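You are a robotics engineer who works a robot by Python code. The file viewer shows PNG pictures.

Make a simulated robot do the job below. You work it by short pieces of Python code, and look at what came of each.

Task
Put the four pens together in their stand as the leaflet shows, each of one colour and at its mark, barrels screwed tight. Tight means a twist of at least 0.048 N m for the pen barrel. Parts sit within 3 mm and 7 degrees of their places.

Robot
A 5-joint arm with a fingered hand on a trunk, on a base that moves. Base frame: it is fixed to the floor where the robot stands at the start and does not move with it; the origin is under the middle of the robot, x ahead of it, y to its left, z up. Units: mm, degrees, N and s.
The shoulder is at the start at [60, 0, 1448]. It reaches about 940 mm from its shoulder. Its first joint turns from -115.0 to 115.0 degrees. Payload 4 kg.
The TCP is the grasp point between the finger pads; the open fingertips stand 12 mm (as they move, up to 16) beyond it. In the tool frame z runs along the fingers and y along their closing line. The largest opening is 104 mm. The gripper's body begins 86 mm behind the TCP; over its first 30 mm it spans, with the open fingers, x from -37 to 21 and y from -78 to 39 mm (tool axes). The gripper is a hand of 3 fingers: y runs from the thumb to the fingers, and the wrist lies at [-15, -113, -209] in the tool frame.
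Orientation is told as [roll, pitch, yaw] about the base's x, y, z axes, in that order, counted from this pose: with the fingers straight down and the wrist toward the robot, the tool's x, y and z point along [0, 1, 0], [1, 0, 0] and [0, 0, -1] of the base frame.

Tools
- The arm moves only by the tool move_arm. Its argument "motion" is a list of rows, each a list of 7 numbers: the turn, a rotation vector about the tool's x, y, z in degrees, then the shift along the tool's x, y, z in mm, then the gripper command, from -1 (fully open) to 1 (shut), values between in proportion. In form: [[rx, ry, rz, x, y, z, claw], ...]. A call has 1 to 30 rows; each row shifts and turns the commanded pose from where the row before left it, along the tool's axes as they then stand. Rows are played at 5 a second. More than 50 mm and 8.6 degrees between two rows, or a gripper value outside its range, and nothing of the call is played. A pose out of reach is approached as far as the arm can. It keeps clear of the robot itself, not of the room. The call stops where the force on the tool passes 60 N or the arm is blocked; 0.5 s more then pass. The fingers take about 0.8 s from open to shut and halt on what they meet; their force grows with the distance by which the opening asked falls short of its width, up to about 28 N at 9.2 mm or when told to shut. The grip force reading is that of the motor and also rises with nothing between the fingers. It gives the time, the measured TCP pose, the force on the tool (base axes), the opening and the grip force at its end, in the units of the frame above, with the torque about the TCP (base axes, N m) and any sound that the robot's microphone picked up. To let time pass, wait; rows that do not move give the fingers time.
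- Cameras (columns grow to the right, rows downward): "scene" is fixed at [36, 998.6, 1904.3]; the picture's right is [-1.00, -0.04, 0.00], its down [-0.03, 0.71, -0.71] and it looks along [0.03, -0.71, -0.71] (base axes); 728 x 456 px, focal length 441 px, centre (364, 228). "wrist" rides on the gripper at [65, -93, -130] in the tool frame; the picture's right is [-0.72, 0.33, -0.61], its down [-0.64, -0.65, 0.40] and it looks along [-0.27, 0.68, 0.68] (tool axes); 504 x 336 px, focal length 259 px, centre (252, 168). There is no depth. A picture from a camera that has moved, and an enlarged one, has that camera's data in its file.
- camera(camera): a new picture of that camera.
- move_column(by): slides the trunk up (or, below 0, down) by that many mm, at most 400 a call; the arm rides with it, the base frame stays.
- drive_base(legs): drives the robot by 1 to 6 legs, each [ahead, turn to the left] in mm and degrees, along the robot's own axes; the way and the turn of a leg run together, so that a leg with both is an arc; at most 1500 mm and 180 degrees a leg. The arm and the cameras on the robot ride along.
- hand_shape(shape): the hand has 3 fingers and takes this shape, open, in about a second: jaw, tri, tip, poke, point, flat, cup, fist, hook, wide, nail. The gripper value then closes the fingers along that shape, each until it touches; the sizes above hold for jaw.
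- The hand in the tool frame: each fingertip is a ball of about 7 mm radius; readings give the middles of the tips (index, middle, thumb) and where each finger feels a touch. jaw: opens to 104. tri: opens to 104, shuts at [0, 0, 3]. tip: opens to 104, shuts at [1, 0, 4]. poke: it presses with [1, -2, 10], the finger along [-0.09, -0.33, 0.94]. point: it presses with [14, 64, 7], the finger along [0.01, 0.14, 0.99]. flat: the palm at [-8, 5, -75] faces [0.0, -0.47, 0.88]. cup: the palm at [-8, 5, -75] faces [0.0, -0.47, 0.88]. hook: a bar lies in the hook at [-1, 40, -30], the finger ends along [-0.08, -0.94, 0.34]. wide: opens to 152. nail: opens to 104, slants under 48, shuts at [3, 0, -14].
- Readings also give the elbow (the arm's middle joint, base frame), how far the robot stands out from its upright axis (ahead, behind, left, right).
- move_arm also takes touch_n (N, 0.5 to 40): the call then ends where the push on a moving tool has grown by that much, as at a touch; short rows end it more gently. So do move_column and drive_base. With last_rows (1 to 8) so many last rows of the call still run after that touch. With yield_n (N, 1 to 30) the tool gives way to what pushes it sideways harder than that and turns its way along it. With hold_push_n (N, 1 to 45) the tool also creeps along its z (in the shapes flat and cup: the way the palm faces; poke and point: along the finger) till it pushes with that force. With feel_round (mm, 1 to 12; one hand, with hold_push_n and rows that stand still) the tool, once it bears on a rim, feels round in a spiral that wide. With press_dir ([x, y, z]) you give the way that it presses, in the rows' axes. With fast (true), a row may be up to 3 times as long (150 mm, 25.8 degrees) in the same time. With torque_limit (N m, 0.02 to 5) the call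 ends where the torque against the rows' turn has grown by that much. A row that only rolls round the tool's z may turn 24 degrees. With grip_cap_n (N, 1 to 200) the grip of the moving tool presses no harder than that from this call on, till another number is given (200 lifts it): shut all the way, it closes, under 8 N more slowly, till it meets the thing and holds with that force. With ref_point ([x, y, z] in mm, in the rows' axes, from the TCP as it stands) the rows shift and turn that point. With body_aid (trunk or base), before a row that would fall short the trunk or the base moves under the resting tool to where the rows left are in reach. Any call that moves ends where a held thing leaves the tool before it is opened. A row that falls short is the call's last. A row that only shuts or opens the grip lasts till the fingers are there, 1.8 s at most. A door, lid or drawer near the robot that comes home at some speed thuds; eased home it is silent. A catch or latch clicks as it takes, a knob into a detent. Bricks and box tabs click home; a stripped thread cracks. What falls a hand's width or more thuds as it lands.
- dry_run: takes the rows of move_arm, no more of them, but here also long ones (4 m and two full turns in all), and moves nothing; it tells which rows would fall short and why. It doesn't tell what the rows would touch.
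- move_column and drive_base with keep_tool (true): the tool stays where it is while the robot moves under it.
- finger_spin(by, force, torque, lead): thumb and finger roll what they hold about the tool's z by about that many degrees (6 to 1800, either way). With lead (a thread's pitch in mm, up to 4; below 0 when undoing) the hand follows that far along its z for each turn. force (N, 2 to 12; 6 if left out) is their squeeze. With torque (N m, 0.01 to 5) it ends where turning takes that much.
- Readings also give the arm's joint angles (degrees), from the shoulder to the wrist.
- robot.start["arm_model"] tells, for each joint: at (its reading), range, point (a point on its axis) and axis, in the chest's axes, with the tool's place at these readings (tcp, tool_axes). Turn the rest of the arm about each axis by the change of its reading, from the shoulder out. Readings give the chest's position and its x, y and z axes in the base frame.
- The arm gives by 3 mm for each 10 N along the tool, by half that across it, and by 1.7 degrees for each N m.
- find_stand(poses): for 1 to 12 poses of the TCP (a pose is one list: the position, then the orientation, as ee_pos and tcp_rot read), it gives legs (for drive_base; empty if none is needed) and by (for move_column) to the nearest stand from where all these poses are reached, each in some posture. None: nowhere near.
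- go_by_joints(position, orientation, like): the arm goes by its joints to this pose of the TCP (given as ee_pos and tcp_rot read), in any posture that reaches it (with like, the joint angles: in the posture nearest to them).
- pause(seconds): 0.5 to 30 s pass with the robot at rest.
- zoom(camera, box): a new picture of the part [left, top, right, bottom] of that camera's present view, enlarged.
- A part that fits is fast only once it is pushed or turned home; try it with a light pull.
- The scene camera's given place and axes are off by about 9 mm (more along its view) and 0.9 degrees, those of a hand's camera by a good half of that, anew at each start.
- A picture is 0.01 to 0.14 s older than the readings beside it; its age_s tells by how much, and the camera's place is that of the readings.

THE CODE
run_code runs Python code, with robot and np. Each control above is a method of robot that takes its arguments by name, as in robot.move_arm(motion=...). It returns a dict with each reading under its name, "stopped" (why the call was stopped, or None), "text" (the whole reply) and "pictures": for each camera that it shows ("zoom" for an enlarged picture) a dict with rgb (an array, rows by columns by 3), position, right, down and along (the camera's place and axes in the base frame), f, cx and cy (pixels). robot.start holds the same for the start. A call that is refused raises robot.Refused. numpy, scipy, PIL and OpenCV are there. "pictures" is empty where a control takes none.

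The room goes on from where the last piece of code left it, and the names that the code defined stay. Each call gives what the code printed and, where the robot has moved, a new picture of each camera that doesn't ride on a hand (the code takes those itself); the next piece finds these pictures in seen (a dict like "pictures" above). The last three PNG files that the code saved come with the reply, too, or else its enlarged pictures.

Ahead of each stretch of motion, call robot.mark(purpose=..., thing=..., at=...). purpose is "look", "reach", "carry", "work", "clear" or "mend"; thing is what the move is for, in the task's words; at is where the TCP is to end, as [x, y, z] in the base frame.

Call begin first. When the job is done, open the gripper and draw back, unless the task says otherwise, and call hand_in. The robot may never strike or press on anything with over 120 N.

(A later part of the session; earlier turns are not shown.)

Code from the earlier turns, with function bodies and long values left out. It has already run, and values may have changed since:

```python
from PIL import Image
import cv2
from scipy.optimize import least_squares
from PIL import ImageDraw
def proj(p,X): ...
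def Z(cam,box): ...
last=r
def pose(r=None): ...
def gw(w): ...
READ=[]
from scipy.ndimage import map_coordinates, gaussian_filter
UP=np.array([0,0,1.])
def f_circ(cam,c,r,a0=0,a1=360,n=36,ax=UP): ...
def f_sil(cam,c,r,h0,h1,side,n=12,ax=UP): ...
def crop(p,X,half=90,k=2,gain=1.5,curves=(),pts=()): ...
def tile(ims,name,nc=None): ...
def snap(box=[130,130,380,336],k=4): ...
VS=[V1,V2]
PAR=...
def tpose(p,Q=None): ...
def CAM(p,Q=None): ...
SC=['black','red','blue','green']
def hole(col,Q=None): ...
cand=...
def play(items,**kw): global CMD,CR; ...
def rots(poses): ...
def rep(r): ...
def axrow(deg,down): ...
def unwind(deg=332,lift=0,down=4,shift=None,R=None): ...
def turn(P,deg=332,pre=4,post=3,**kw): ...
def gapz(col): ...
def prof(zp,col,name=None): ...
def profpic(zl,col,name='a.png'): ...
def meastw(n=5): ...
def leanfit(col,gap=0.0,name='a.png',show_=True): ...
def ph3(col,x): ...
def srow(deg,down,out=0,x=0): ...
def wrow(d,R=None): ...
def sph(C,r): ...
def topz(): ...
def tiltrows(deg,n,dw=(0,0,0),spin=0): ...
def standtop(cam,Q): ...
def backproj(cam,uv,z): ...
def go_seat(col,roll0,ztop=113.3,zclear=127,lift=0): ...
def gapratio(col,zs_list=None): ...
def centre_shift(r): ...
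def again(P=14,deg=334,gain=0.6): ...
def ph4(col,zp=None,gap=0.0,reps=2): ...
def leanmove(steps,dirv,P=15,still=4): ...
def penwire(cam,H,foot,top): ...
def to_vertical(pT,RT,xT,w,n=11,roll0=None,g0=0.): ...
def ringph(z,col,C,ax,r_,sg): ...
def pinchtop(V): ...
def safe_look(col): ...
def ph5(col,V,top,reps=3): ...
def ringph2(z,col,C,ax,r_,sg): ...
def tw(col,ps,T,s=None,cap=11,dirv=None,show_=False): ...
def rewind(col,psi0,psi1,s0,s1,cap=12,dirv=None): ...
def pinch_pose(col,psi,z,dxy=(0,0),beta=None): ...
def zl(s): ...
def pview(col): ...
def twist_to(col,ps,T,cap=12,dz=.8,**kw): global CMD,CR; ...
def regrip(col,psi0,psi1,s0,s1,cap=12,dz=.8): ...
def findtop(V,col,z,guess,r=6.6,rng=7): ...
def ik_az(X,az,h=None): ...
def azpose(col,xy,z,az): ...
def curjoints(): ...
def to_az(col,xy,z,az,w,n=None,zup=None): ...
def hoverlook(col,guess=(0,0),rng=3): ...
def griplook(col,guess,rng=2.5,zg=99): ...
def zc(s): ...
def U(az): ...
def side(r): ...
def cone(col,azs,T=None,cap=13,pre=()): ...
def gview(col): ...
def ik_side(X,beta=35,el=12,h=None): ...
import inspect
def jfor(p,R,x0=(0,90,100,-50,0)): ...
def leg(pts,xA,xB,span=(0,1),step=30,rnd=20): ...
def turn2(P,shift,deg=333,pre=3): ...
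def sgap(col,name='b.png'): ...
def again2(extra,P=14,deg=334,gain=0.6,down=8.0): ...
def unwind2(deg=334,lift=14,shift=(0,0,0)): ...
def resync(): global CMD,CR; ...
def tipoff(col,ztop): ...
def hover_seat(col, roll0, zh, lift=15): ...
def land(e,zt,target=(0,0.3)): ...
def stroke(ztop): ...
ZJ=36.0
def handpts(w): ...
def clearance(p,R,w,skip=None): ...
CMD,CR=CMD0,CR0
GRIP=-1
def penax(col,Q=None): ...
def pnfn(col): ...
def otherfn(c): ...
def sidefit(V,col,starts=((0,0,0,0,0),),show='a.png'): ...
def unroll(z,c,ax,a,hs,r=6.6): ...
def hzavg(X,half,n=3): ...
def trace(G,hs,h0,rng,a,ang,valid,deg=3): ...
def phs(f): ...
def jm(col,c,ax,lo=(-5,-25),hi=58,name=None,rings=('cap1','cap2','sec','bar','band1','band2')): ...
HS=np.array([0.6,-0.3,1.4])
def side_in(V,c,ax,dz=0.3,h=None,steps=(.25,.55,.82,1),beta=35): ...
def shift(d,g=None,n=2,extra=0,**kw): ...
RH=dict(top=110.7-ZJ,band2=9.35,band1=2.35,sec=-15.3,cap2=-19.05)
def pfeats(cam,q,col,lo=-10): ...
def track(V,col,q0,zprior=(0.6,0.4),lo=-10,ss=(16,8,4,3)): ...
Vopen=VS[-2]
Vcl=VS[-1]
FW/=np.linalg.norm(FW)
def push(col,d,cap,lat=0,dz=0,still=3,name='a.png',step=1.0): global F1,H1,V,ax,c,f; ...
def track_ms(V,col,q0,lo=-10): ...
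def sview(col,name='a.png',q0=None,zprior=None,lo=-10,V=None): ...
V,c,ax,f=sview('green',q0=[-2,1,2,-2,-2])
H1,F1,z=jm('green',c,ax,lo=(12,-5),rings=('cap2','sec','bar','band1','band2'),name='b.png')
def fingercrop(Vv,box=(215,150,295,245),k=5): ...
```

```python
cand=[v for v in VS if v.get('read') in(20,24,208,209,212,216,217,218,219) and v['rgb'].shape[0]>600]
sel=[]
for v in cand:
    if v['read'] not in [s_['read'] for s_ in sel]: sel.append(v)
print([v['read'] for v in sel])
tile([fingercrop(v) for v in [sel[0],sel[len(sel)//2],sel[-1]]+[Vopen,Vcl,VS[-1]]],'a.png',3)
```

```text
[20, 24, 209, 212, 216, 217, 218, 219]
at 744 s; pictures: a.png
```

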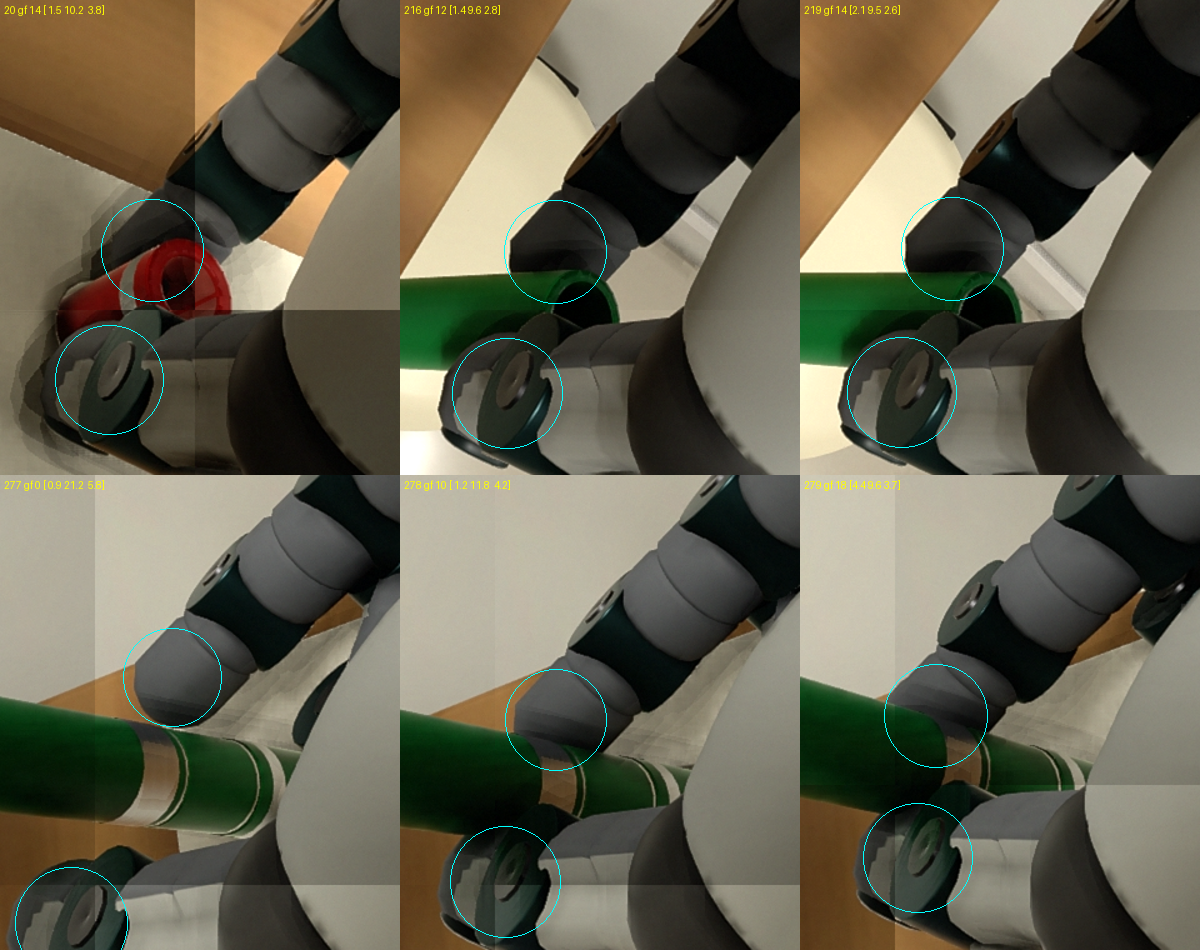

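```python
BET=50; EL=14
def spose(X): return ik_side(X,beta=BET,el=EL,h=HS)[:2]
X0=CMD+CR@HS; fw=FW.copy(); le=np.cross(UP,fw)
X1=X0-fw*1.0+le*1.0
for c_ in SC:
    p,R,x=ik_side(hole(c_)+[0,0,ZJ],beta=BET,el=EL); print(c_,x,clearance(p,R,38,c_))
poses=[ik_side(X0+(X1-X0)*k,beta=35+(BET-35)*k,el=12+(EL-12)*k,h=HS)[:2] for k in(.25,.65,1)]; print(rots(poses))
robot.mark(purpose='mend',thing='green pen barrel',at=poses[-1][0].tolist())
r=play([(None,gw(30))]+[(p,gw(w)) for p,w in zip(poses,(36,39,39))])
V,c,ax,f=sview('green',q0=[0,1.4,1,0,0],lo=-40)
H1,F1,z=jm('green',c,ax,lo=(-40,-40),rings=('cap2','sec','bar','band1','band2'),name='b.png')
```

```text
black [ 11.52 103.99 101.19 -74.34 128.05] [ 6.  6. 24.]
red [ 18.21 103.35  99.99 -72.5  128.05] [10.  6. 24.]
blue [ 24.39 102.53  98.13 -69.82 128.05] [12.  6. 24.]
green [ 30.01 101.68  95.53 -66.38 128.05] [10.  6. 24.]
(array([4.2, 7. , 6.5]), array([0.4, 0.6, 0.6]))
t 745.6 pos [541.9, -116.0, 864.0] rot [68.1, 50.0, -127.8] F [-0.4, 0.0, 0.4] w 38.0 gf 0.0  
   tips [-0.1, 26.6, 4.1] [-0.1, -28.2, 3.4] touch None T [0.0, 0.0, 0.01] []
   pen [-1.7   1.71  3.06 -1.46  0.74] n 99/118 in tool [ 0.18 -2.56 -0.09] [ 0.59 -0.76 -0.27] 
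   index (fwd,left,up) [  3.7 -17.4 -23.5] thumb [ 3.1 17.9 18.4] pen fwd -0.01 up 2.08 apparent fwd 1.34
   band2 h9.432 a0.040 ph12.1 | band1 h2.269 a0.039 ph12.4 | bar h0.690 a0.041 ph11.7 | sec h-15.823 a0.043 ph9.0 | cap2 h-19.865 a0.043 ph12.3
   bar-sec 16.514  band1-sec 18.092  band2-sec 25.255  band width 7.163
at 746 s; pictures: scene, a.png, b.png
```

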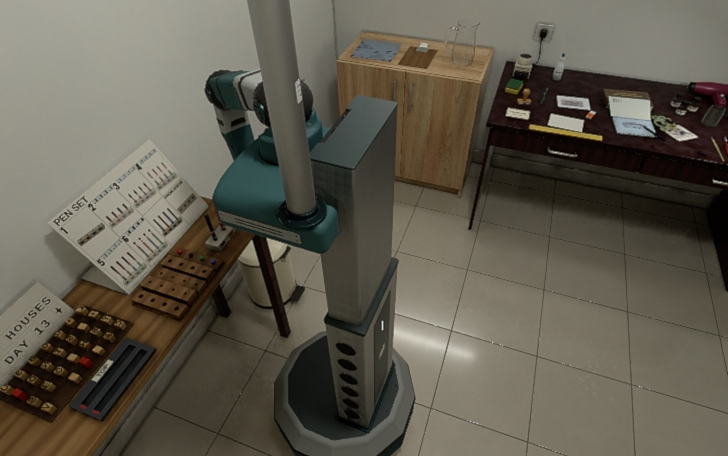

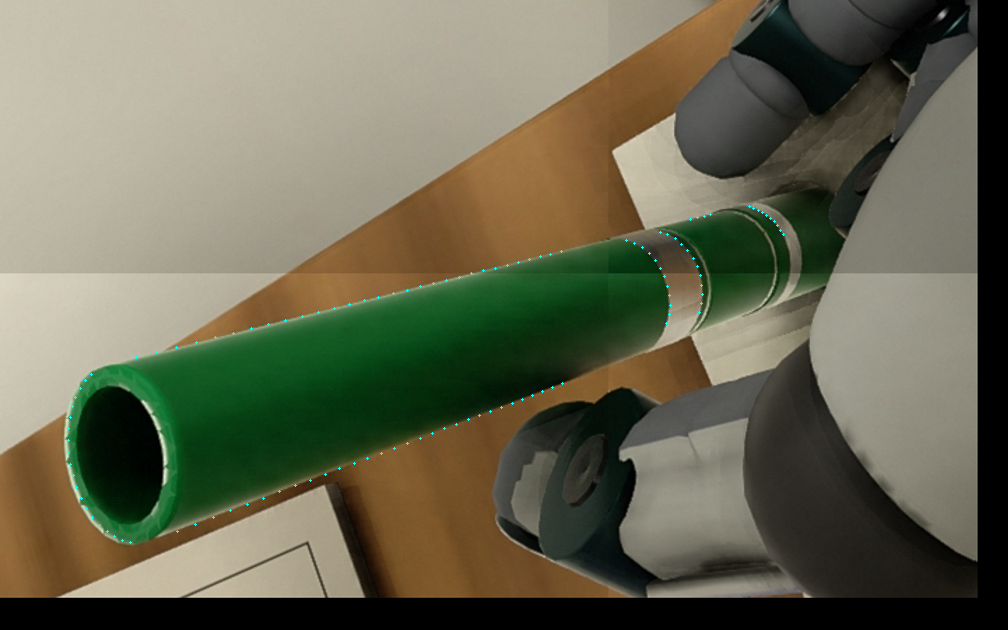

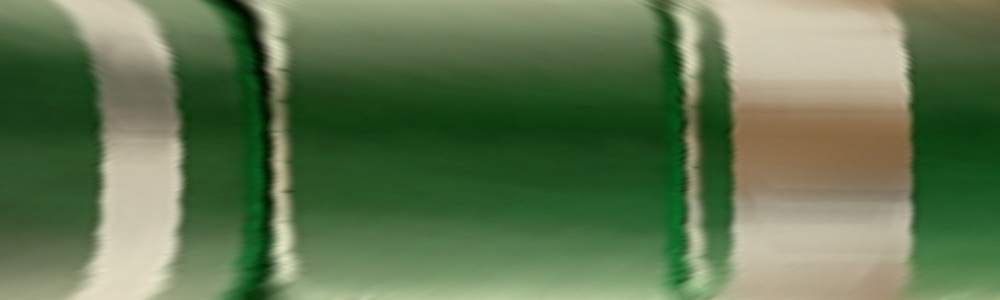

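```python
def pfeats(cam,q,col,lo=-10):
    ax=np.array([np.radians(q[3]),np.radians(q[4]),1]); ax/=np.linalg.norm(ax); c=hole(col)+[q[0],q[1],ZJ+q[2]]; op=lo<-30
    F=[(f_sil(cam,c,6.57,12 if op else 26,72,-1,30,ax),0),(f_sil(cam,c,6.57,12 if op else 18,72,1,30,ax),0),(f_circ(cam,c+ax*(RH['top']-.25),6.5,105,255,20,ax),0),(f_circ(cam,c+ax*RH['band2'],6.57,lo,62,14,ax),1),(f_circ(cam,c+ax*RH['band1'],6.57,lo,62,14,ax),-1),(f_circ(cam,c+ax*RH['cap2'],6.9,lo if op else max(lo,12),62,14,ax),1),(f_circ(cam,c+ax*(RH['cap2']-3.0),6.9,lo if op else max(lo,20),62,10,ax),-1)]
    if op: F+=[(f_sil(cam,c,6.57,-14,0,s_,6,ax),0) for s_ in(1,-1)]
    return [np.concatenate([x[0][k] for x in F]) for k in range(3)]+[np.concatenate([np.full(len(x[0][0]),x[1]) for x in F])],c,ax
def track(V,col,q0,zprior=(0.6,0.4),lo=-10,ss=(16,8,4,3)):
    cam=CAM(V); I=V.get('sq')
    if I is None: I=V['sq']=gaussian_filter(np.sqrt(V['rgb'].astype(np.float32)+4),(1,1,0))
    q=np.array(q0,float); ch=1 if col=='red' else 0
    for s_ in ss:
        (X,n3,tg,pol),_,ax=pfeats(cam,q,col,lo); uv=proj(cam,X); t2=proj(cam,X+tg*.1)-uv; t2/=np.linalg.norm(t2,axis=1)[:,None]; n2=np.c_[-t2[:,1],t2[:,0]]; d=np.arange(-s_,s_+.01,.25)
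        sg=np.sign(((proj(cam,X-ax*.1)-uv)*n2).sum(1))*pol
        P=np.mean([np.stack([map_coordinates(I[...,k],[(uv[:,1]+t2[:,1]*o)[:,None]+n2[:,1:]*d-.5,(uv[:,0]+t2[:,0]*o)[:,None]+n2[:,:1]*d-.5],order=1) for k in range(3)],-1) for o in(-2,0,2)],0)
        G=gaussian_filter(P,(0,2,0),order=(0,1,0)); g=np.where(pol[:,None]==0,np.linalg.norm(G,axis=2),G[...,ch]*sg[:,None]); j=np.clip((g*np.exp(-.5*(d/s_)**2)).argmax(1),1,len(d)-2); k=np.arange(len(j)); y0,y1,y2=g[k,j-1],g[k,j],g[k,j+1]
        e=uv+n2*(d[j]+.25*np.clip(.5*(y0-y2)/(y0-2*y1+y2-1e-9),-1,1))[:,None]; ok=y1>0.03
        def res(x): return ((proj(cam,pfeats(cam,x,col,lo)[0][0])-e)*n2).sum(1)[ok]/.5
        r=least_squares(res,q,loss='cauchy',f_scale=max(1,s_/4),max_nfev=25); q=r.x
    (X,_,_,_),c,ax=pfeats(cam,q,col,lo); return q,c,ax,np.exp(-r.fun**2/2).sum(),len(X),proj(cam,X)
def track_ms(V,col,q0,lo=-10):
    t,R=tpose(V); fw=np.cross(UP,R[:,1]); fw/=np.linalg.norm(fw); fw*=np.sign(fw@R[:,2]); le=np.cross(UP,fw); best=None
    for dl in(0,-3,3):
        for df in(0,-1.5,1.5):
            for lf in(0,-2,2):
                q=np.array(q0,float); q[3:5]+=le[:2]*dl+fw[:2]*lf; q[:2]+=fw[:2]*df
                o=track(V,col,q,None,lo,ss=(18,9,4,3))
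                if best is None or o[3]>best[3]: best=o
        if best[3]>0.55*best[4]: break
    return best
import time as _t; t0=_t.time()
V,c,ax,f=sview('green',q0=[0,1.4,1,0,0],lo=-55,V=VS[-1]); print(_t.time()-t0)
H1,F1,z=jm('green',c,ax,lo=(-40,-40),rings=('cap2','sec','bar','band1','band2'),name='b.png')
for Vv,lo_ in((Vopen,-55),(Vcl,-10),(VS[-2],-10)): sview('green',None,q0=[-1,1.4,1,-1,0],lo=lo_,V=Vv)
V,c,ax,f=sview('green',q0=[0,1.4,1,0,0],lo=-55,V=VS[-1])
```

```text
pen [-1.63  1.69  2.88 -1.3   0.64] n 90/144 in tool [ 0.08 -2.45  0.02] [ 0.59 -0.76 -0.26] 
   index (fwd,left,up) [  3.7 -17.4 -23.3] thumb [ 3.  17.8 18.6] pen fwd 0.05 up 1.90 apparent fwd 1.29
6.618645429611206
   band2 h9.445 a0.042 ph12.3 | band1 h2.310 a0.039 ph12.5 | bar h0.738 a0.043 ph12.1 | sec h-15.695 a0.047 ph9.3 | cap2 h-19.715 a0.036 ph13.2
   bar-sec 16.433  band1-sec 18.005  band2-sec 25.140  band width 7.135
   pen [ 0.29  0.62  0.05 -0.89  0.76] n 91/144 in tool [-0.71  1.99  1.89] [ 0.79 -0.58 -0.22] 
   index (fwd,left,up) [  4.2 -16.  -10.7] thumb [ 1.9 19.3 14.5] pen fwd 1.62 up -2.13 apparent fwd -0.10
   pen [-2.56  3.07  3.11 -2.15  0.13] n 77/132 in tool [-0.09 -2.26 -0.24] [ 0.79 -0.56 -0.24] 
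   index (fwd,left,up) [  4.6 -11.6  -7.9] thumb [ 2.2 11.6  6. ] pen fwd -0.25 up 1.25 apparent fwd 0.74
   pen [-2.79 -0.04  2.3  -3.37 -1.87] n 96/132 in tool [ 1.06 -0.52 -1.6 ] [ 0.81 -0.53 -0.25] 
   index (fwd,left,up) [ 6.1 -9.5 -3.9] thumb [ 3.1 10.8  2.8] pen fwd -1.22 up 1.54 apparent fwd -0.00
   pen [-1.63  1.69  2.88 -1.3   0.64] n 90/144 in tool [ 0.08 -2.45  0.02] [ 0.59 -0.76 -0.26] 
   index (fwd,left,up) [  3.7 -17.4 -23.3] thumb [ 3.  17.8 18.6] pen fwd 0.05 up 1.90 apparent fwd 1.29
at 746 s; pictures: b.png, a.png
```

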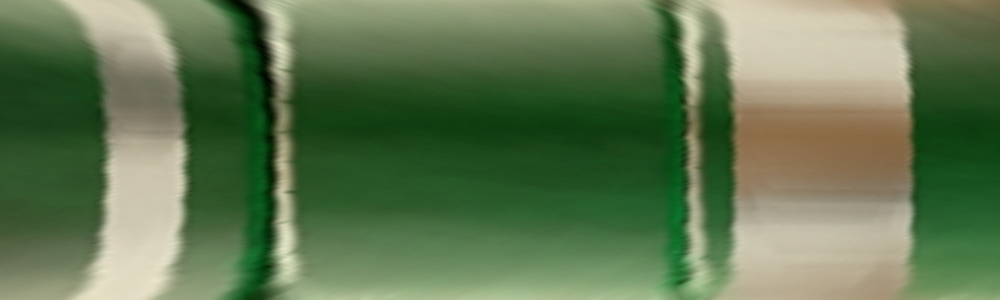

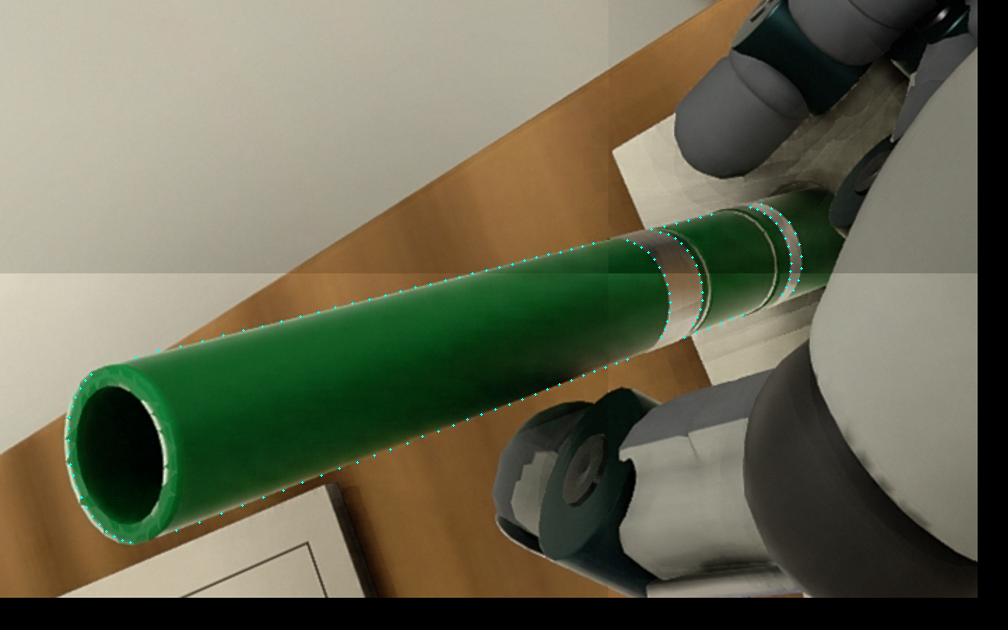

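```python
def edges(V,col,q,lo,s_):
    cam=CAM(V); I=V.get('sq'); ch=1 if col=='red' else 0
    if I is None: I=V['sq']=gaussian_filter(np.sqrt(V['rgb'].astype(np.float32)+4),(1,1,0))
    (X,n3,tg,pol),_,ax=pfeats(cam,q,col,lo); uv=proj(cam,X); t2=proj(cam,X+tg*.1)-uv; t2/=np.linalg.norm(t2,axis=1)[:,None]; n2=np.c_[-t2[:,1],t2[:,0]]; d=np.arange(-s_,s_+.01,.25)
    sg=np.sign(((proj(cam,X-ax*.1)-uv)*n2).sum(1))*pol
    P=np.mean([np.stack([map_coordinates(I[...,k],[(uv[:,1]+t2[:,1]*o)[:,None]+n2[:,1:]*d-.5,(uv[:,0]+t2[:,0]*o)[:,None]+n2[:,:1]*d-.5],order=1) for k in range(3)],-1) for o in(-2,0,2)],0)
    G=gaussian_filter(P,(0,2,0),order=(0,1,0)); g=np.where(pol[:,None]==0,np.linalg.norm(G,axis=2),G[...,ch]*sg[:,None]); j=np.clip((g*np.exp(-.5*(d/s_)**2)).argmax(1),1,len(d)-2); k=np.arange(len(j)); y0,y1,y2=g[k,j-1],g[k,j],g[k,j+1]
    return uv+n2*(d[j]+.25*np.clip(.5*(y0-y2)/(y0-2*y1+y2-1e-9),-1,1))[:,None],n2,y1>0.03
Vst=[v for v in VS if v.get('read')==276][0]; views=[(Vst,-15),(Vopen,-55),(VS[-1],-55)]; PAR['e%d'%Vst['i']]=np.zeros(6)
RR=dict(b=6.57,cap=6.9,top=6.5); RH['cap1']=RH['cap2']-3
def pfeats(cam,q,col,lo=-10):
    ax=np.array([np.radians(q[3]),np.radians(q[4]),1]); ax/=np.linalg.norm(ax); c=hole(col)+[q[0],q[1],ZJ+q[2]]; op=lo<-30; rb=RR['b']
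    F=[(f_sil(cam,c,rb,12 if op else 26,72,-1,30,ax),0),(f_sil(cam,c,rb,12 if op else 18,72,1,30,ax),0),(f_circ(cam,c+ax*RH['top'],RR['top'],-70,70,16,ax),0),(f_circ(cam,c+ax*RH['top'],RR['top'],110,250,16,ax),0),(f_circ(cam,c+ax*RH['band2'],rb,lo,62,14,ax),1),(f_circ(cam,c+ax*RH['band1'],rb,lo,62,14,ax),-1),(f_circ(cam,c+ax*RH['cap2'],RR['cap'],lo if op else max(lo,12),62,14,ax),1),(f_circ(cam,c+ax*RH['cap1'],RR['cap'],lo if op else max(lo,20),62,10,ax),-1)]
    if op: F+=[(f_sil(cam,c,rb,-14,0,s_,6,ax),0) for s_ in(1,-1)]
    return [np.concatenate([x[0][k] for x in F]) for k in range(3)]+[np.concatenate([np.full(len(x[0][0]),x[1]) for x in F])],c,ax
RR['top']=5.15; RH['top']=75.0
x=np.r_[[-1,1.3,.7,0,0],[0,.8,.6,0,0],[0.3,1.2,.8,0,0],RH['top'],RH['band1'],RH['cap2'],RH['cap1'],RR['b'],RR['cap'],RR['top']]
def setx(x): RH['top'],RH['band1'],RH['cap2'],RH['cap1'],RR['b'],RR['cap'],RR['top']=x[15:]
for s_ in(12,8,5,3,3):
    setx(x); E=[edges(v,'green',x[5*i:5*i+5],lo_,s_) for i,(v,lo_) in enumerate(views)]; cams=[CAM(v) for v,_ in views]
    def res(x):
        setx(x); o=[]
        for i,(v,lo_) in enumerate(views):
            e,n2,ok=E[i]; r=((proj(cams[i],pfeats(cams[i],x[5*i:5*i+5],'green',lo_)[0][0])-e)*n2).sum(1)[ok]/.5; k=max(1,s_/4); o+=[np.sign(r)*k*np.sqrt(np.log1p((r/k)**2))*.5,x[5*i+3:5*i+5]/.25]
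        dz=x[[2,7,12]]; return np.r_[np.concatenate(o),(dz-dz.mean())/.5,dz.mean()/.7,(x[19]-6.58)/.05]
    x=least_squares(res,x).x
setx(x); print(x[:15].reshape(3,5),RH,RR)
ims=[]
for i,(v,lo_) in enumerate(views):
    cam=CAM(v); (X,_,_,_),c,ax=pfeats(cam,x[5*i:5*i+5],'green',lo_); e,n2,ok=edges(v,'green',x[5*i:5*i+5],lo_,3); r=((proj(cam,X)-e)*n2).sum(1); print(np.round(r,1)); ims.append(crop(v,proj(cam,c+ax*30),340,1.5,1.5,curves=[proj(cam,X)]).crop((0,300,1020,720)))
tile(ims,'a.png',1)
```

```text
[[-0.37  1.02  0.6   0.01  0.07]
 [ 0.11  0.79  0.33 -0.01  0.04]
 [-0.04  0.96  0.11 -0.01  0.02]] {'top': np.float64(75.22443295677853), 'band2': 9.35, 'band1': np.float64(2.2048620708886637), 'sec': -15.3, 'cap2': np.float64(-18.591850746378352), 'cap1': np.float64(-21.807221332622458)} {'b': np.float64(6.61030393780949), 'cap': np.float64(6.885423732347272), 'top': np.float64(5.171270587258287)}
[-0.2 -0.2 -0.3 -0.3 -0.7 -0.9 -1.1 -1.  -1.1 -0.9 -1.  -0.9 -0.7 -1.  -0.9 -0.2  0.5  0.3  0.3  0.4  0.3  0.3  0.4  0.3  0.4  0.5  0.6  0.6  0.6  0.7  1.5
 -2.   0.2  0.2  0.2  0.1  0.1  0.1  0.1  0.1  0.1  0.1  0.  -0.   0.  -0.  -0.1 -0.1 -0.1 -0.  -0.1 -0.1 -0.1 -0.1 -0.2 -0.2 -0.2 -0.2 -0.2 -0.2 -0.1 -0.
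 -0.   0.  -0.2  0.   0.   0.1 -0.   0.1 -0.   0.2  0.  -0.1 -0.1  0.1  0.2 -0.2 -0.4  0.1  0.6  0.  -0.5 -0.8 -0.4 -1.2  0.1  0.2 -2.2  0.4  0.3 -0.1  0.
 -0.   0.1  0.   0.   0.  -0.   0.   0.   0.   0.   0.  -0.1 -0.2 -0.  -0.1 -0.  -0.   0.   0.1 -0.1 -0.  -0.  -0.  -0.1  0.   0.1  0.4 -0.1 -0.1 -0.1  0.
  0.  -0.  -0.1  0.   0.1  0.1  0.   0.   0.1  0.1 -0.2 -0.1 -0.1 -0.1 -0.1  0.1  0.   0.1  0.2  0.3]
[-0.4 -0.2  0.2  0.2  0.2 -0.2 -0.2 -0.4 -0.3 -0.2 -0.  -0.1 -0.  -0.1 -0.5 -0.9 -1.  -1.2 -1.1 -0.9 -0.3  0.3  0.4  0.4  0.5  0.5  0.5  0.6  0.7  0.7  0.6
  0.7  0.7  0.7  0.7  1.  -0.1 -0.1 -0.1 -0.1 -0.1 -0.1 -0.2 -0.2 -0.1 -0.1 -0.2 -0.2 -0.2 -0.2 -0.2 -0.2 -0.2 -0.2 -0.2 -0.2 -0.2 -0.2 -0.3 -0.3 -0.2 -0.1
 -0.2 -0.  -0.5 -0.2  0.1  0.1  0.1  0.3  0.3  0.2  0.3  0.3  0.   0.3  0.2  0.1 -0.1 -0.1  0.3  0.2  0.1 -0.1  0.1  0.2 -0.2  0.2  0.4  0.2 -0.  -0.4 -0.5
 -0.2 -0.2  0.1  0.1  0.2  0.2  0.2  0.2  0.1 -0.1 -0.1 -0.2 -0.1 -0.2 -0.2 -0.3 -0.1 -0.1 -0.   0.1 -0.   0.2  0.   0.1  0.2  0.5  0.7 -0.4 -0.1 -0.2 -0.1
 -0.1 -0.1 -0.  -0.   0.1  0.1  0.1  0.  -0.   0.   2.3  2.2 -2.5 -3.  -3.   0.8  0.   0.  -0.   0.2  1.7  0.  -0.1  0.  -2.1 -0.  -1.1 -0.8 -0.6  1.8  1.8
  1. ]
[-1.2 -1.1 -0.9 -0.5 -0.   0.5  0.5  0.5  0.4  0.5  0.4  0.3  0.1  0.2  0.  -0.2 -0.8 -0.4 -0.4 -0.8 -1.  -1.5  1.6  1.6  1.6 -1.5  1.7  1.7  1.7  1.7  1.
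  0.9  0.9  0.8  0.8  0.9  0.9  0.9  0.9 -1.6 -1.6 -1.8 -1.7 -1.7 -1.7  1.   1.   0.9  0.9  0.8  0.8  0.9 -1.9 -1.9  0.9  0.7  0.7  0.6 -0.2 -0.5  0.   0.2
  0.  -0.1  0.1  0.2  0.1  0.   0.1  0.   0.1 -0.  -0.3 -0.4 -0.2 -0.3 -0.4 -0.4 -0.2 -0.  -0.2 -0.1  0.1  0.2  0.1  0.1 -0.   1.   0.3  0.1 -0.  -0.3 -0.4
 -0.2 -0.2  0.1  0.1  0.1  0.2  0.1  0.1 -0.1 -0.1 -0.1 -0.3 -0.5  0.  -0.  -0.   0.1  0.  -0.1  0.1  0.   0.1 -0.   0.1 -0.1 -0.1 -0.1 -0.2 -0.1 -0.   0.1
  0.1  0.1  0.3  0.1  0.2  0.1  0.1 -0.1 -0.2  0.1 -0.2 -0.1 -0.   0.2  0.1 -0.  -0.2 -0.1 -0.2 -0.1 -0.9 -0.1 -0.1 -0.1 -0.3 -0.8 -1.5 -0.9 -0.7 -0.9 -0.1
  1.1]
at 746 s; pictures: a.png
```

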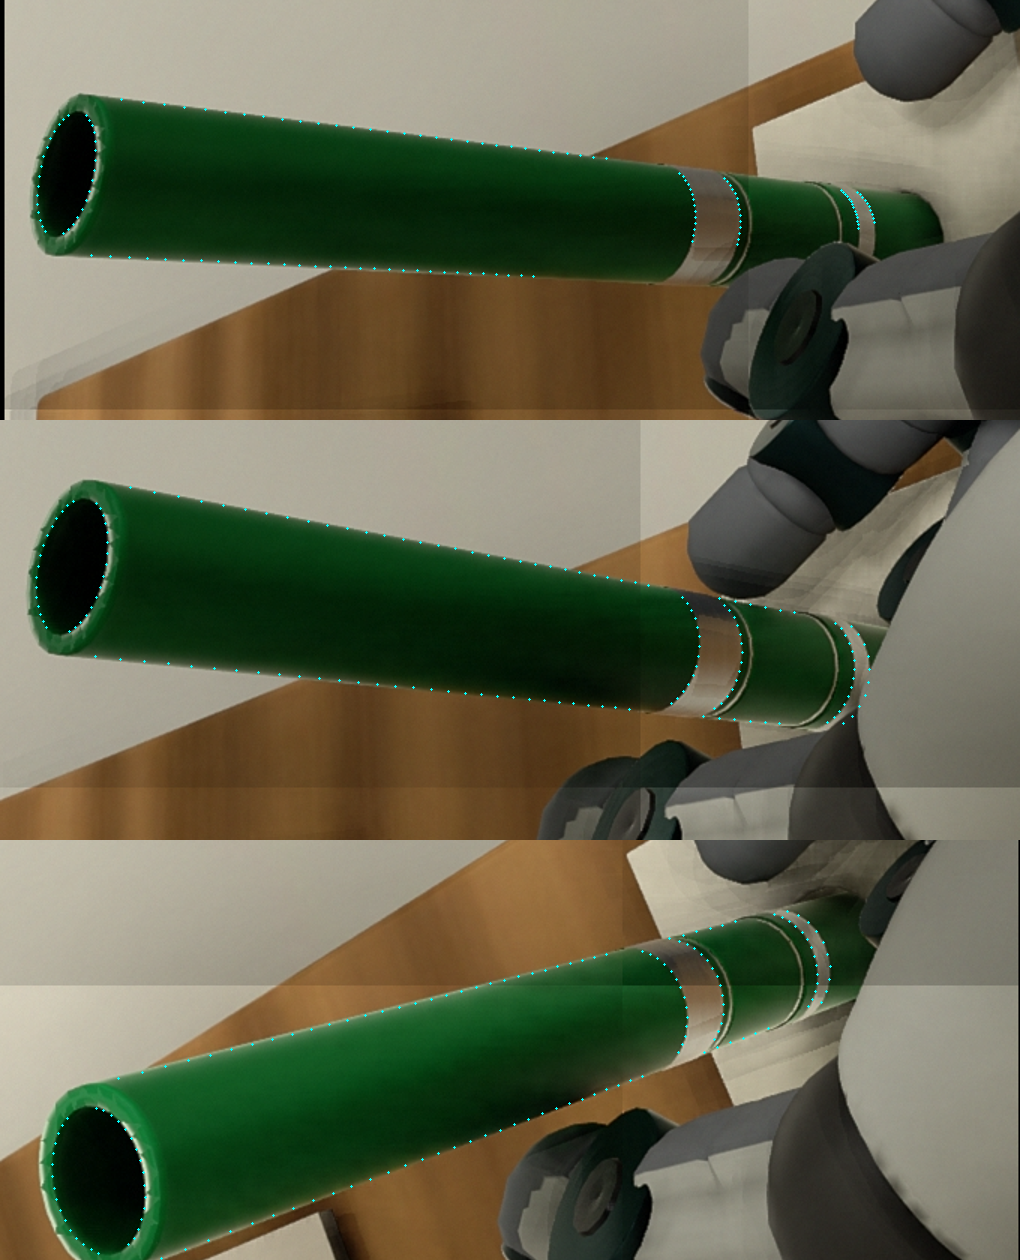

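```python
def track(V,col,q0,zprior=None,lo=-10,ss=(16,8,4,3)):
    cam=CAM(V); q=np.array(q0,float); N=len(pfeats(cam,q,col,lo)[0][0]); sg=np.full(N,.3); sg[:60]=1.2; sg[76:92]=.5
    if lo<-30: sg[-12:]=1.2
    for s_ in ss:
        e,n2,ok=edges(V,col,q,lo,s_); k=np.maximum(sg,s_/8 if s_>4 else 0)
        def res(x): return (((proj(cam,pfeats(cam,x,col,lo)[0][0])-e)*n2).sum(1)/k)[ok]
        r=least_squares(res,q,loss='cauchy',max_nfev=25); q=r.x
    (X,_,_,_),c,ax=pfeats(cam,q,col,lo); return q,c,ax,np.exp(-r.fun**2/2).sum(),len(X),proj(cam,X)
for Vv,lo_ in((Vopen,-55),(Vcl,-10),(VS[-2],-10)): sview('green',None,q0=[-1,1.4,1,-1,0],lo=lo_,V=Vv)
V,c,ax,f=sview('green',q0=[0,1,0,0,0],lo=-55,V=VS[-1])
Hg0,Fg0,z=jm('green',c,ax,lo=(-40,-40),rings=('cap2','sec','bar','band1','band2'),name='b.png'); _=jm('green',c,ax,lo=(12,-5),rings=('cap2','sec','bar','band1','band2'))
```

```text
pen [0.15 0.79 0.29 0.02 0.01] n 133/156 in tool [-0.62  1.78  1.66] [ 0.79 -0.57 -0.2 ] 
   index (fwd,left,up) [  4.4 -16.2 -10.8] thumb [ 2.1 19.2 14.2] pen fwd 1.46 up -1.85 apparent fwd -0.10
   pen [-1.73  2.36  1.71 -1.66 -0.19] n 131/144 in tool [-0.77 -1.22  1.03] [ 0.8  -0.56 -0.23] 
   index (fwd,left,up) [  3.6 -11.4  -6.4] thumb [ 1.2 11.9  7.4] pen fwd 0.77 up -0.17 apparent fwd 0.64
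   pen [-2.34 -0.32  1.49 -2.68 -2.58] n 127/144 in tool [ 0.59 -0.   -0.94] [ 0.82 -0.52 -0.24] 
   index (fwd,left,up) [ 5.5 -9.4 -3. ] thumb [ 2.6 10.9  3.6] pen fwd -0.74 up 0.71 apparent fwd -0.17
   pen [-0.05  0.96  0.13 -0.02  0.01] n 126/156 in tool [-1.2  -0.59  2.36] [ 0.6  -0.77 -0.24] 
   index (fwd,left,up) [  2.  -17.8 -20.6] thumb [ 1.4 17.3 21.6] pen fwd 1.74 up -0.83 apparent fwd 1.17
   band2 h9.214 a0.033 ph12.9 | band1 h2.205 a0.034 ph13.3 | bar h0.657 a0.039 ph12.6 | sec h-15.374 a0.040 ph9.7 | cap2 h-19.269 a0.038 ph13.1
   bar-sec 16.031  band1-sec 17.579  band2-sec 24.589  band width 7.010
   band2 h9.182 a0.034 ph13.9 | band1 h2.169 a0.035 ph14.1 | bar h0.657 a0.041 ph13.1 | sec h-15.377 a0.049 ph10.3 | cap2 h-19.342 a0.043 ph0.2
   bar-sec 16.033  band1-sec 17.546  band2-sec 24.558  band width 7.013
at 746 s; pictures: a.png, b.png
```

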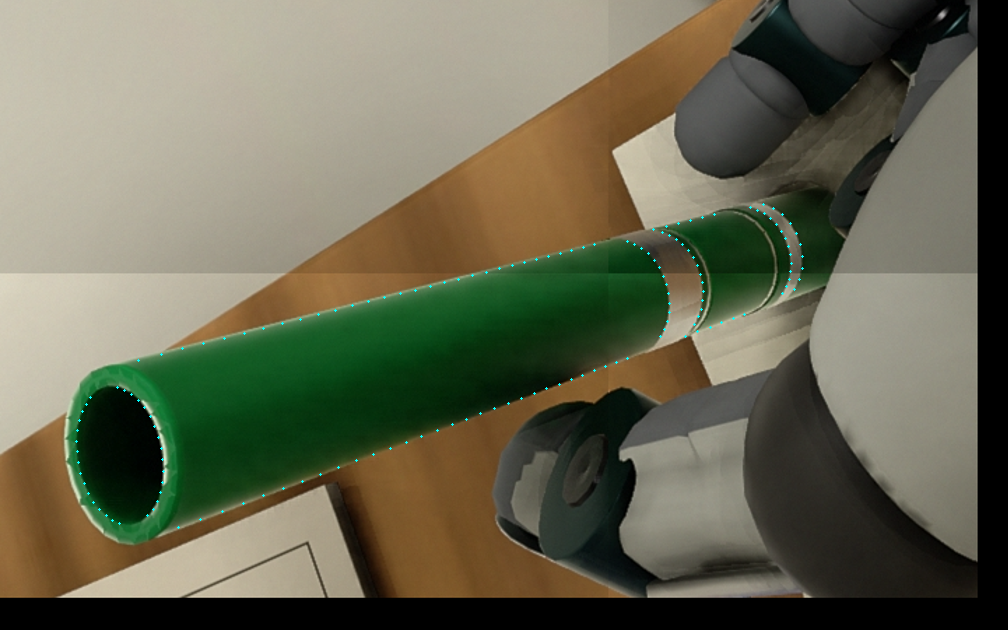

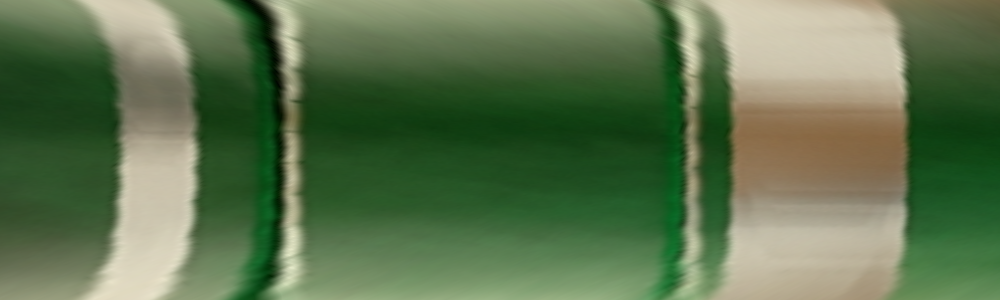

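```python
def shift(d,g=None,n=2,extra=0,**kw):
    X0=CMD+CR@HS; g=GRIP if g is None else g
    it=[(spose(X0+np.array(d)*k/n),GRIP) for k in range(1,n+1)]+[(None,g)]*extra; return play(it,**kw)
def dirs():
    fw=np.cross(UP,CR[:,1]); fw/=np.linalg.norm(fw); fw*=np.sign(fw@CR[:,2]); return fw,np.cross(UP,fw)
JL=[]
def look(col,r=None,name='a.png',lo=(12,0)):
    global V,c,ax,f,H1,F1
    r=r or last; fw,le=dirs(); F=np.array(r.get('mean force',r['contact_force']))
    print('   force fwd %.2f left %.2f up %.2f'%(F@fw,F@le,F[2]),[l for l in r['text'].split('\n') if 'hear' in l])
    V=snap([105,140,300,290],k=4); V['fns']=[]; PAR['e%d'%V['i']]=np.zeros(6)
    V,c,ax,f=sview(col,name,V=V,lo=min(lo[1],-10) if lo[1]>-30 else -55); H1,F1,z=jm(col,c,ax,lo=lo,rings=('cap2','sec','bar','band1','band2'),name='b.png')
    print('   bar-sec phase %.1f  ratio %.4f'%((phs(F1['bar'])-phs(F1['sec']))%15,(H1['band1']-H1['sec'])/(H1['band2']-H1['band1']))); JL.append((col,r['time'],H1,F1,z,c,ax))
def push(col,d,cap,lat=0,dz=0,still=3,step=1.0,g=None):
    fw,le=dirs(); r=shift(fw*d+le*lat+UP*dz,g=g,n=max(1,int(np.ceil(abs(d)/step))),extra=still,grip_cap_n=cap); look(col,r); return r
robot.mark(purpose='work',thing='green pen barrel',at=(CMD+FW*4).tolist())
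r=push('green',1.5,12,still=1,g=1,step=2)
```

```text
t 750.8 pos [542.9, -117.6, 863.7] rot [68.0, 49.6, -127.7] F [0.7, -2.6, 0.7] w 21.0 gf 12.1  
   tips [1.1, 14.1, 3.0] [-0.5, -15.1, 2.6] touch [[-1.2, 12.3, 2.8], None, [3.8, -11.8, -1.9]] T [-0.13, 0.1, 0.01] []
   force fwd 2.15 left -1.62 up 0.70 []
   pen [-9.03  4.39  9.81 -5.98  2.21] n 43/144 in tool [  2.76  -6.65 -10.48] [ 0.58 -0.73 -0.35] 
   index (fwd,left,up) [ 10.7  -7.9 -20.9] thumb [ 9.5 12.7 -0.2] pen fwd -7.57 up 10.15 apparent fwd -2.43
   band2 h8.843 a0.032 ph8.6 | band1 h1.391 a0.027 ph1.3 | bar h-0.969 a0.091 ph4.6 | sec h-15.699 a0.061 ph5.1 | cap2 h-19.697 a0.064 ph8.2
   bar-sec 14.730  band1-sec 17.089  band2-sec 24.542  band width 7.453
   bar-sec phase 14.5  ratio 2.2930
at 756 s; pictures: scene, a.png, b.png
```

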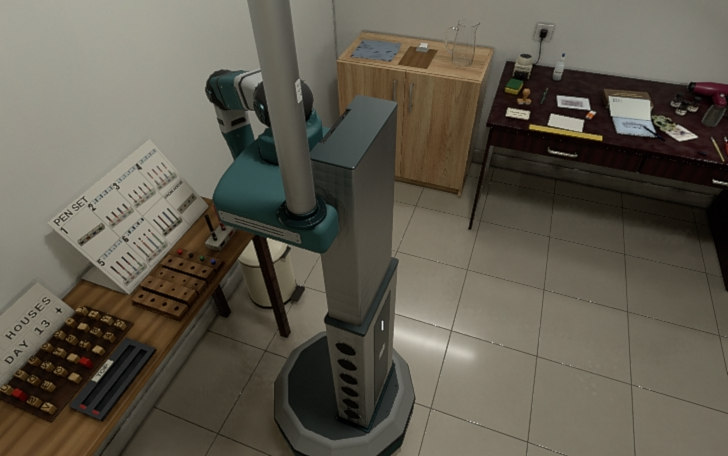

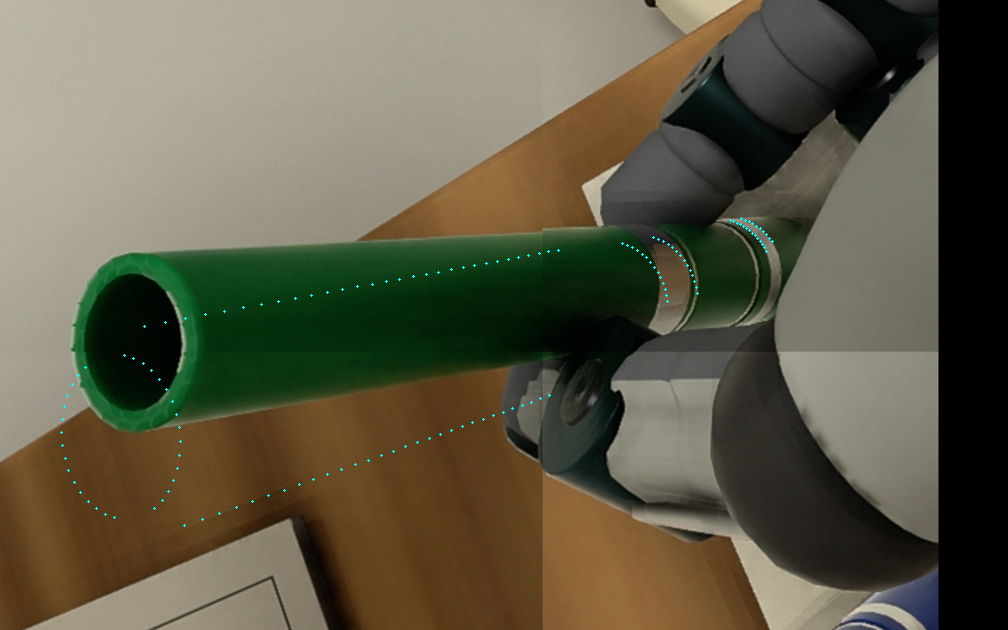

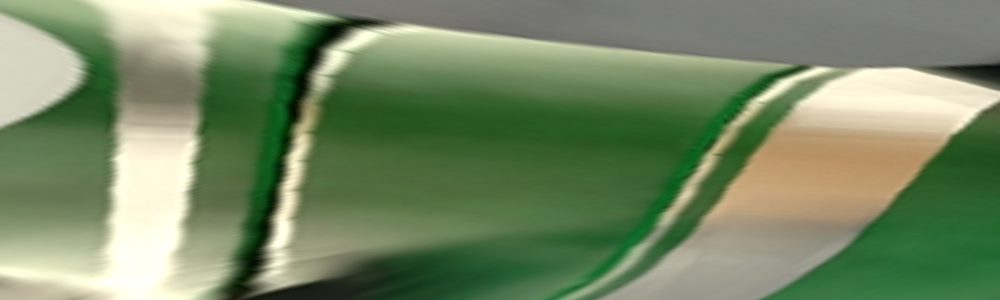

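```python
def track_ms(V,col,q0,lo=-10):
    t,R=tpose(V); fw=np.cross(UP,R[:,1]); fw/=np.linalg.norm(fw); fw*=np.sign(fw@R[:,2]); le=np.cross(UP,fw); best=None
    for dl in(0,-2.5,2.5,-5,-7.5,5):
        for df,lf in((0,0),(-1.5,0),(-1.5,-2),(1.5,0),(0,2),(0,-2),(-3,-3)):
            q=np.array(q0,float); q[3:5]+=le[:2]*dl+fw[:2]*lf; q[:2]+=fw[:2]*df+le[:2]*dl*.35
            o=track(V,col,q,None,lo,ss=(22,10,4,3))
            if best is None or o[3]>best[3]: best=o
            if best[3]>0.7*best[4]: return best
    return best
fw,le=dirs(); q0=np.r_[[-1,1]+le[:2]*-2.5,1,le[:2]*-7]
V1=VS[-1]; sview('green',None,q0=q0,V=V1,lo=-20); look('green',lo=(-20,-20))
```

```text
pen [-2.18 -0.72 -3.52 -5.05 -2.5 ] n 95/144 in tool [-2.16  3.4   0.72] [ 0.64 -0.7  -0.31] 
   index (fwd,left,up) [ 3.5 -9.  -6.1] thumb [ 2.4 12.7 13.5] pen fwd -0.27 up -4.00 apparent fwd -2.66
   force fwd 2.15 left -1.62 up 0.70 []
   pen [-4.46  0.53  0.58 -5.75 -2.53] n 120/144 in tool [-0.31  0.52 -2.77] [ 0.65 -0.69 -0.32] 
   index (fwd,left,up) [  5.8  -8.9 -10.4] thumb [ 4.7 13.   9. ] pen fwd -2.62 up 0.31 apparent fwd -2.44
   band2 h9.223 a0.042 ph8.5 | band1 h2.219 a0.036 ph8.1 | bar h0.736 a0.044 ph7.6 | sec h-15.300 a0.060 ph4.7 | cap2 h-19.347 a0.047 ph8.6
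   bar-sec 16.036  band1-sec 17.519  band2-sec 24.523  band width 7.004
   bar-sec phase 2.9  ratio 2.5012
at 763 s; pictures: a.png, b.png
```

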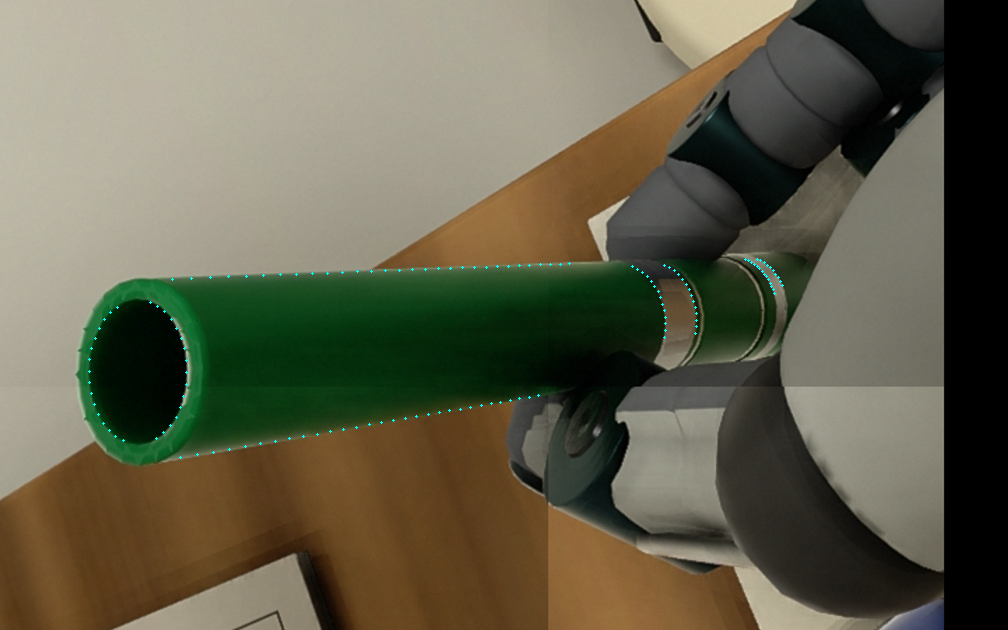

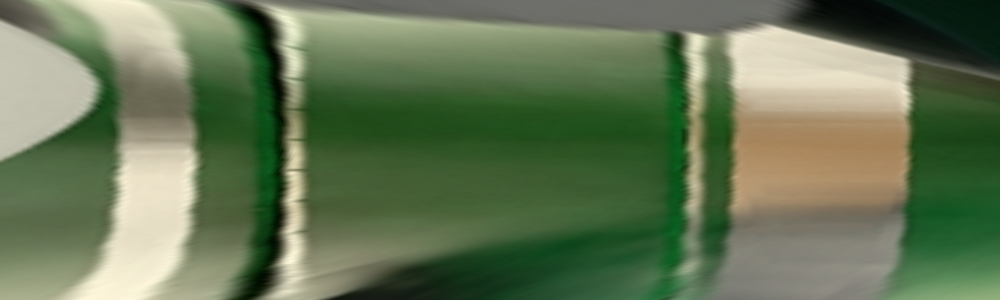

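```python
fw,le=dirs(); r=shift(fw*4,n=4,extra=3,grip_cap_n=12); PAR['pn']=PAR['pn']+np.r_[0,0,0,fw[:2]*2]; look('green',r,lo=(-20,-20))
```

```text
t 766.8 pos [545.3, -117.8, 863.3] rot [67.9, 49.6, -127.7] F [-1.8, -1.5, 0.1] w 19.9 gf 12.1  
   tips [1.1, 14.1, 3.0] [0.8, -13.8, 2.9] touch [[-1.8, 11.7, 2.2], None, [4.2, -12.1, -3.5]] T [-0.17, 0.1, -0.04] ['mean force: [-2.01, -1.64, 0.05]']
   force fwd -0.58 left -2.53 up 0.05 []
   pen [-2.3  -1.13 -0.17 -3.62 -4.39] n 102/144 in tool [-0.42  0.83 -2.92] [ 0.67 -0.69 -0.27] 
   index (fwd,left,up) [ 6.1 -9.  -9.8] thumb [ 5.8 11.3  9.4] pen fwd -2.86 up -0.06 apparent fwd -2.90
   band2 h9.605 a0.042 ph8.7 | band1 h2.484 a0.042 ph9.2 | bar h0.940 a0.042 ph8.8 | sec h-15.400 a0.052 ph7.5 | cap2 h-19.442 a0.035 ph10.0
   bar-sec 16.340  band1-sec 17.884  band2-sec 25.005  band width 7.121
   bar-sec phase 1.2  ratio 2.5115
at 772 s; pictures: scene, a.png, b.png
```

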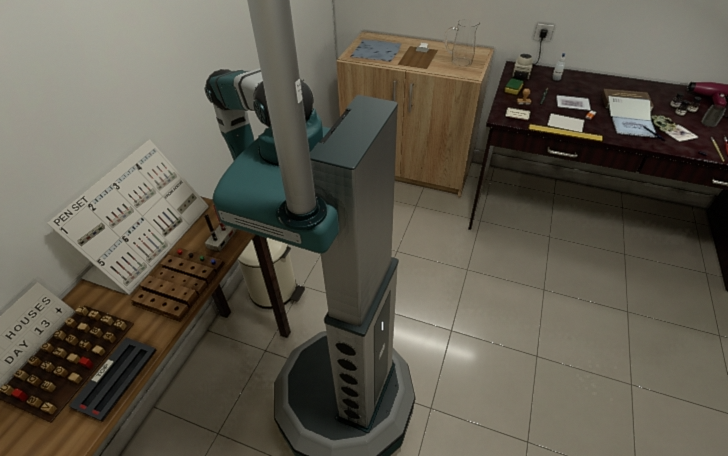

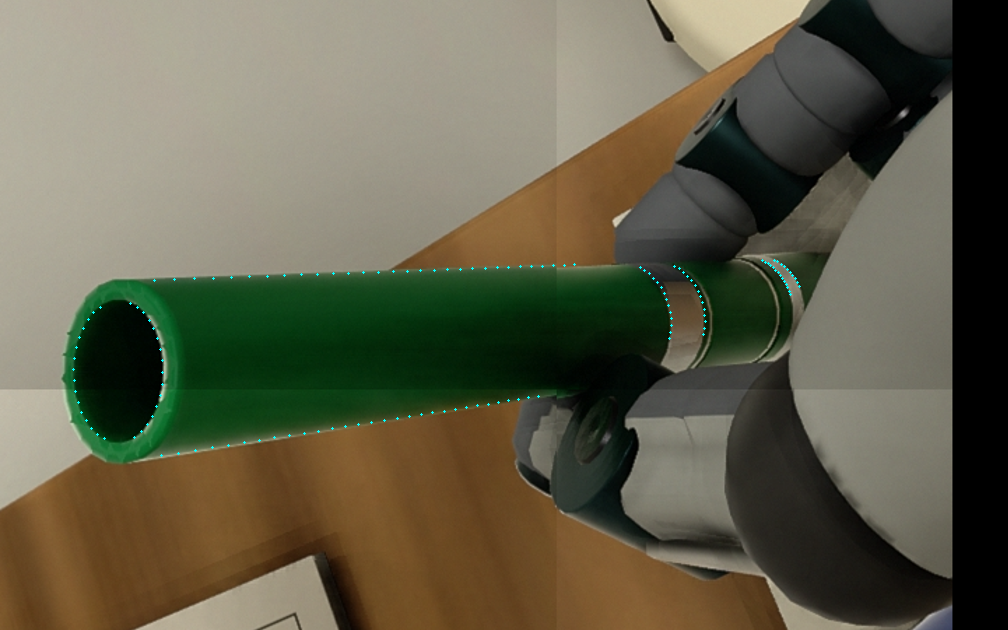

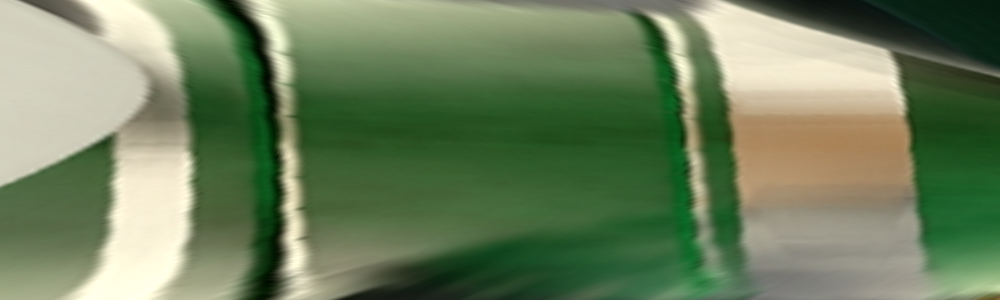

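```python
def look(col,r=None,name='a.png',lo=(-20,-20),q0=None):
    global V,c,ax,f,H1,F1
    r=r or last; fw,le=dirs(); F=np.array(r.get('mean force',r['contact_force']))
    print('   force fwd %.2f left %.2f up %.2f'%(F@fw,F@le,F[2]),[l for l in r['text'].split('\n') if 'hear' in l])
    zz=Z('wrist',[234,184,294,224]); V=snap([140,175,264,257],k=4) if False else None
    z4=Z('wrist',[112,160,292,280]); V=dict(z4); V.update(tcp=pose(),cam='wrist',ft=np.array(last['fingertips']),cmd=CMD.copy(),i=len(VS),read=len(READ)-1,fns=[]); VS.append(V); PAR['e%d'%V['i']]=np.zeros(6)
    k=4*258.6/V['f']; V['rgb']=cv2.resize(V['rgb'],None,fx=k,fy=k,interpolation=cv2.INTER_CUBIC); V['f']*=k; V['cx']*=k; V['cy']*=k
    V,c,ax,f=sview(col,name,V=V,q0=q0,lo=min(lo[1],-10) if lo[1]>-30 else -55); z=dict(CAM(V)); z.update(f=zz['f'],cx=zz['cx'],cy=zz['cy'],rgb=zz['rgb'])
    H1,F1,z=jm(col,c,ax,lo=lo,rings=('cap2','sec','bar','band1','band2'),name='b.png',z=z)
    print('   bar-sec phase %.1f  ratio %.4f'%((phs(F1['bar'])-phs(F1['sec']))%15,(H1['band1']-H1['sec'])/(H1['band2']-H1['band1']))); JL.append((col,r['time'],H1,F1,z,c,ax))
src=inspect.getsource(jm).replace("rings=('cap1','cap2','sec','bar','band1','band2')):","rings=('cap1','cap2','sec','bar','band1','band2'),z=None):").replace("z=hzavg(c-ax*5,17);","z=hzavg(c-ax*5,17) if z is None else z;")
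exec(src); JMSRC=src
look('green')
```

```text
force fwd -0.58 left -2.53 up 0.05 []
   pen [-1.97 -1.05 -0.23 -2.95 -4.34] n 116/144 in tool [-0.59  0.74 -2.76] [ 0.66 -0.7  -0.26] 
   index (fwd,left,up) [ 6.  -9.2 -9.7] thumb [ 5.8 10.9  9.6] pen fwd -2.78 up -0.18 apparent fwd -2.90
   band2 h9.140 a0.035 ph11.8 | band1 h2.162 a0.039 ph12.0 | bar h0.643 a0.043 ph11.1 | sec h-15.358 a0.050 ph8.5 | cap2 h-19.304 a0.036 ph10.4
   bar-sec 16.002  band1-sec 17.520  band2-sec 24.498  band width 6.978
   bar-sec phase 2.5  ratio 2.5108
at 774 s; pictures: a.png, b.png
```

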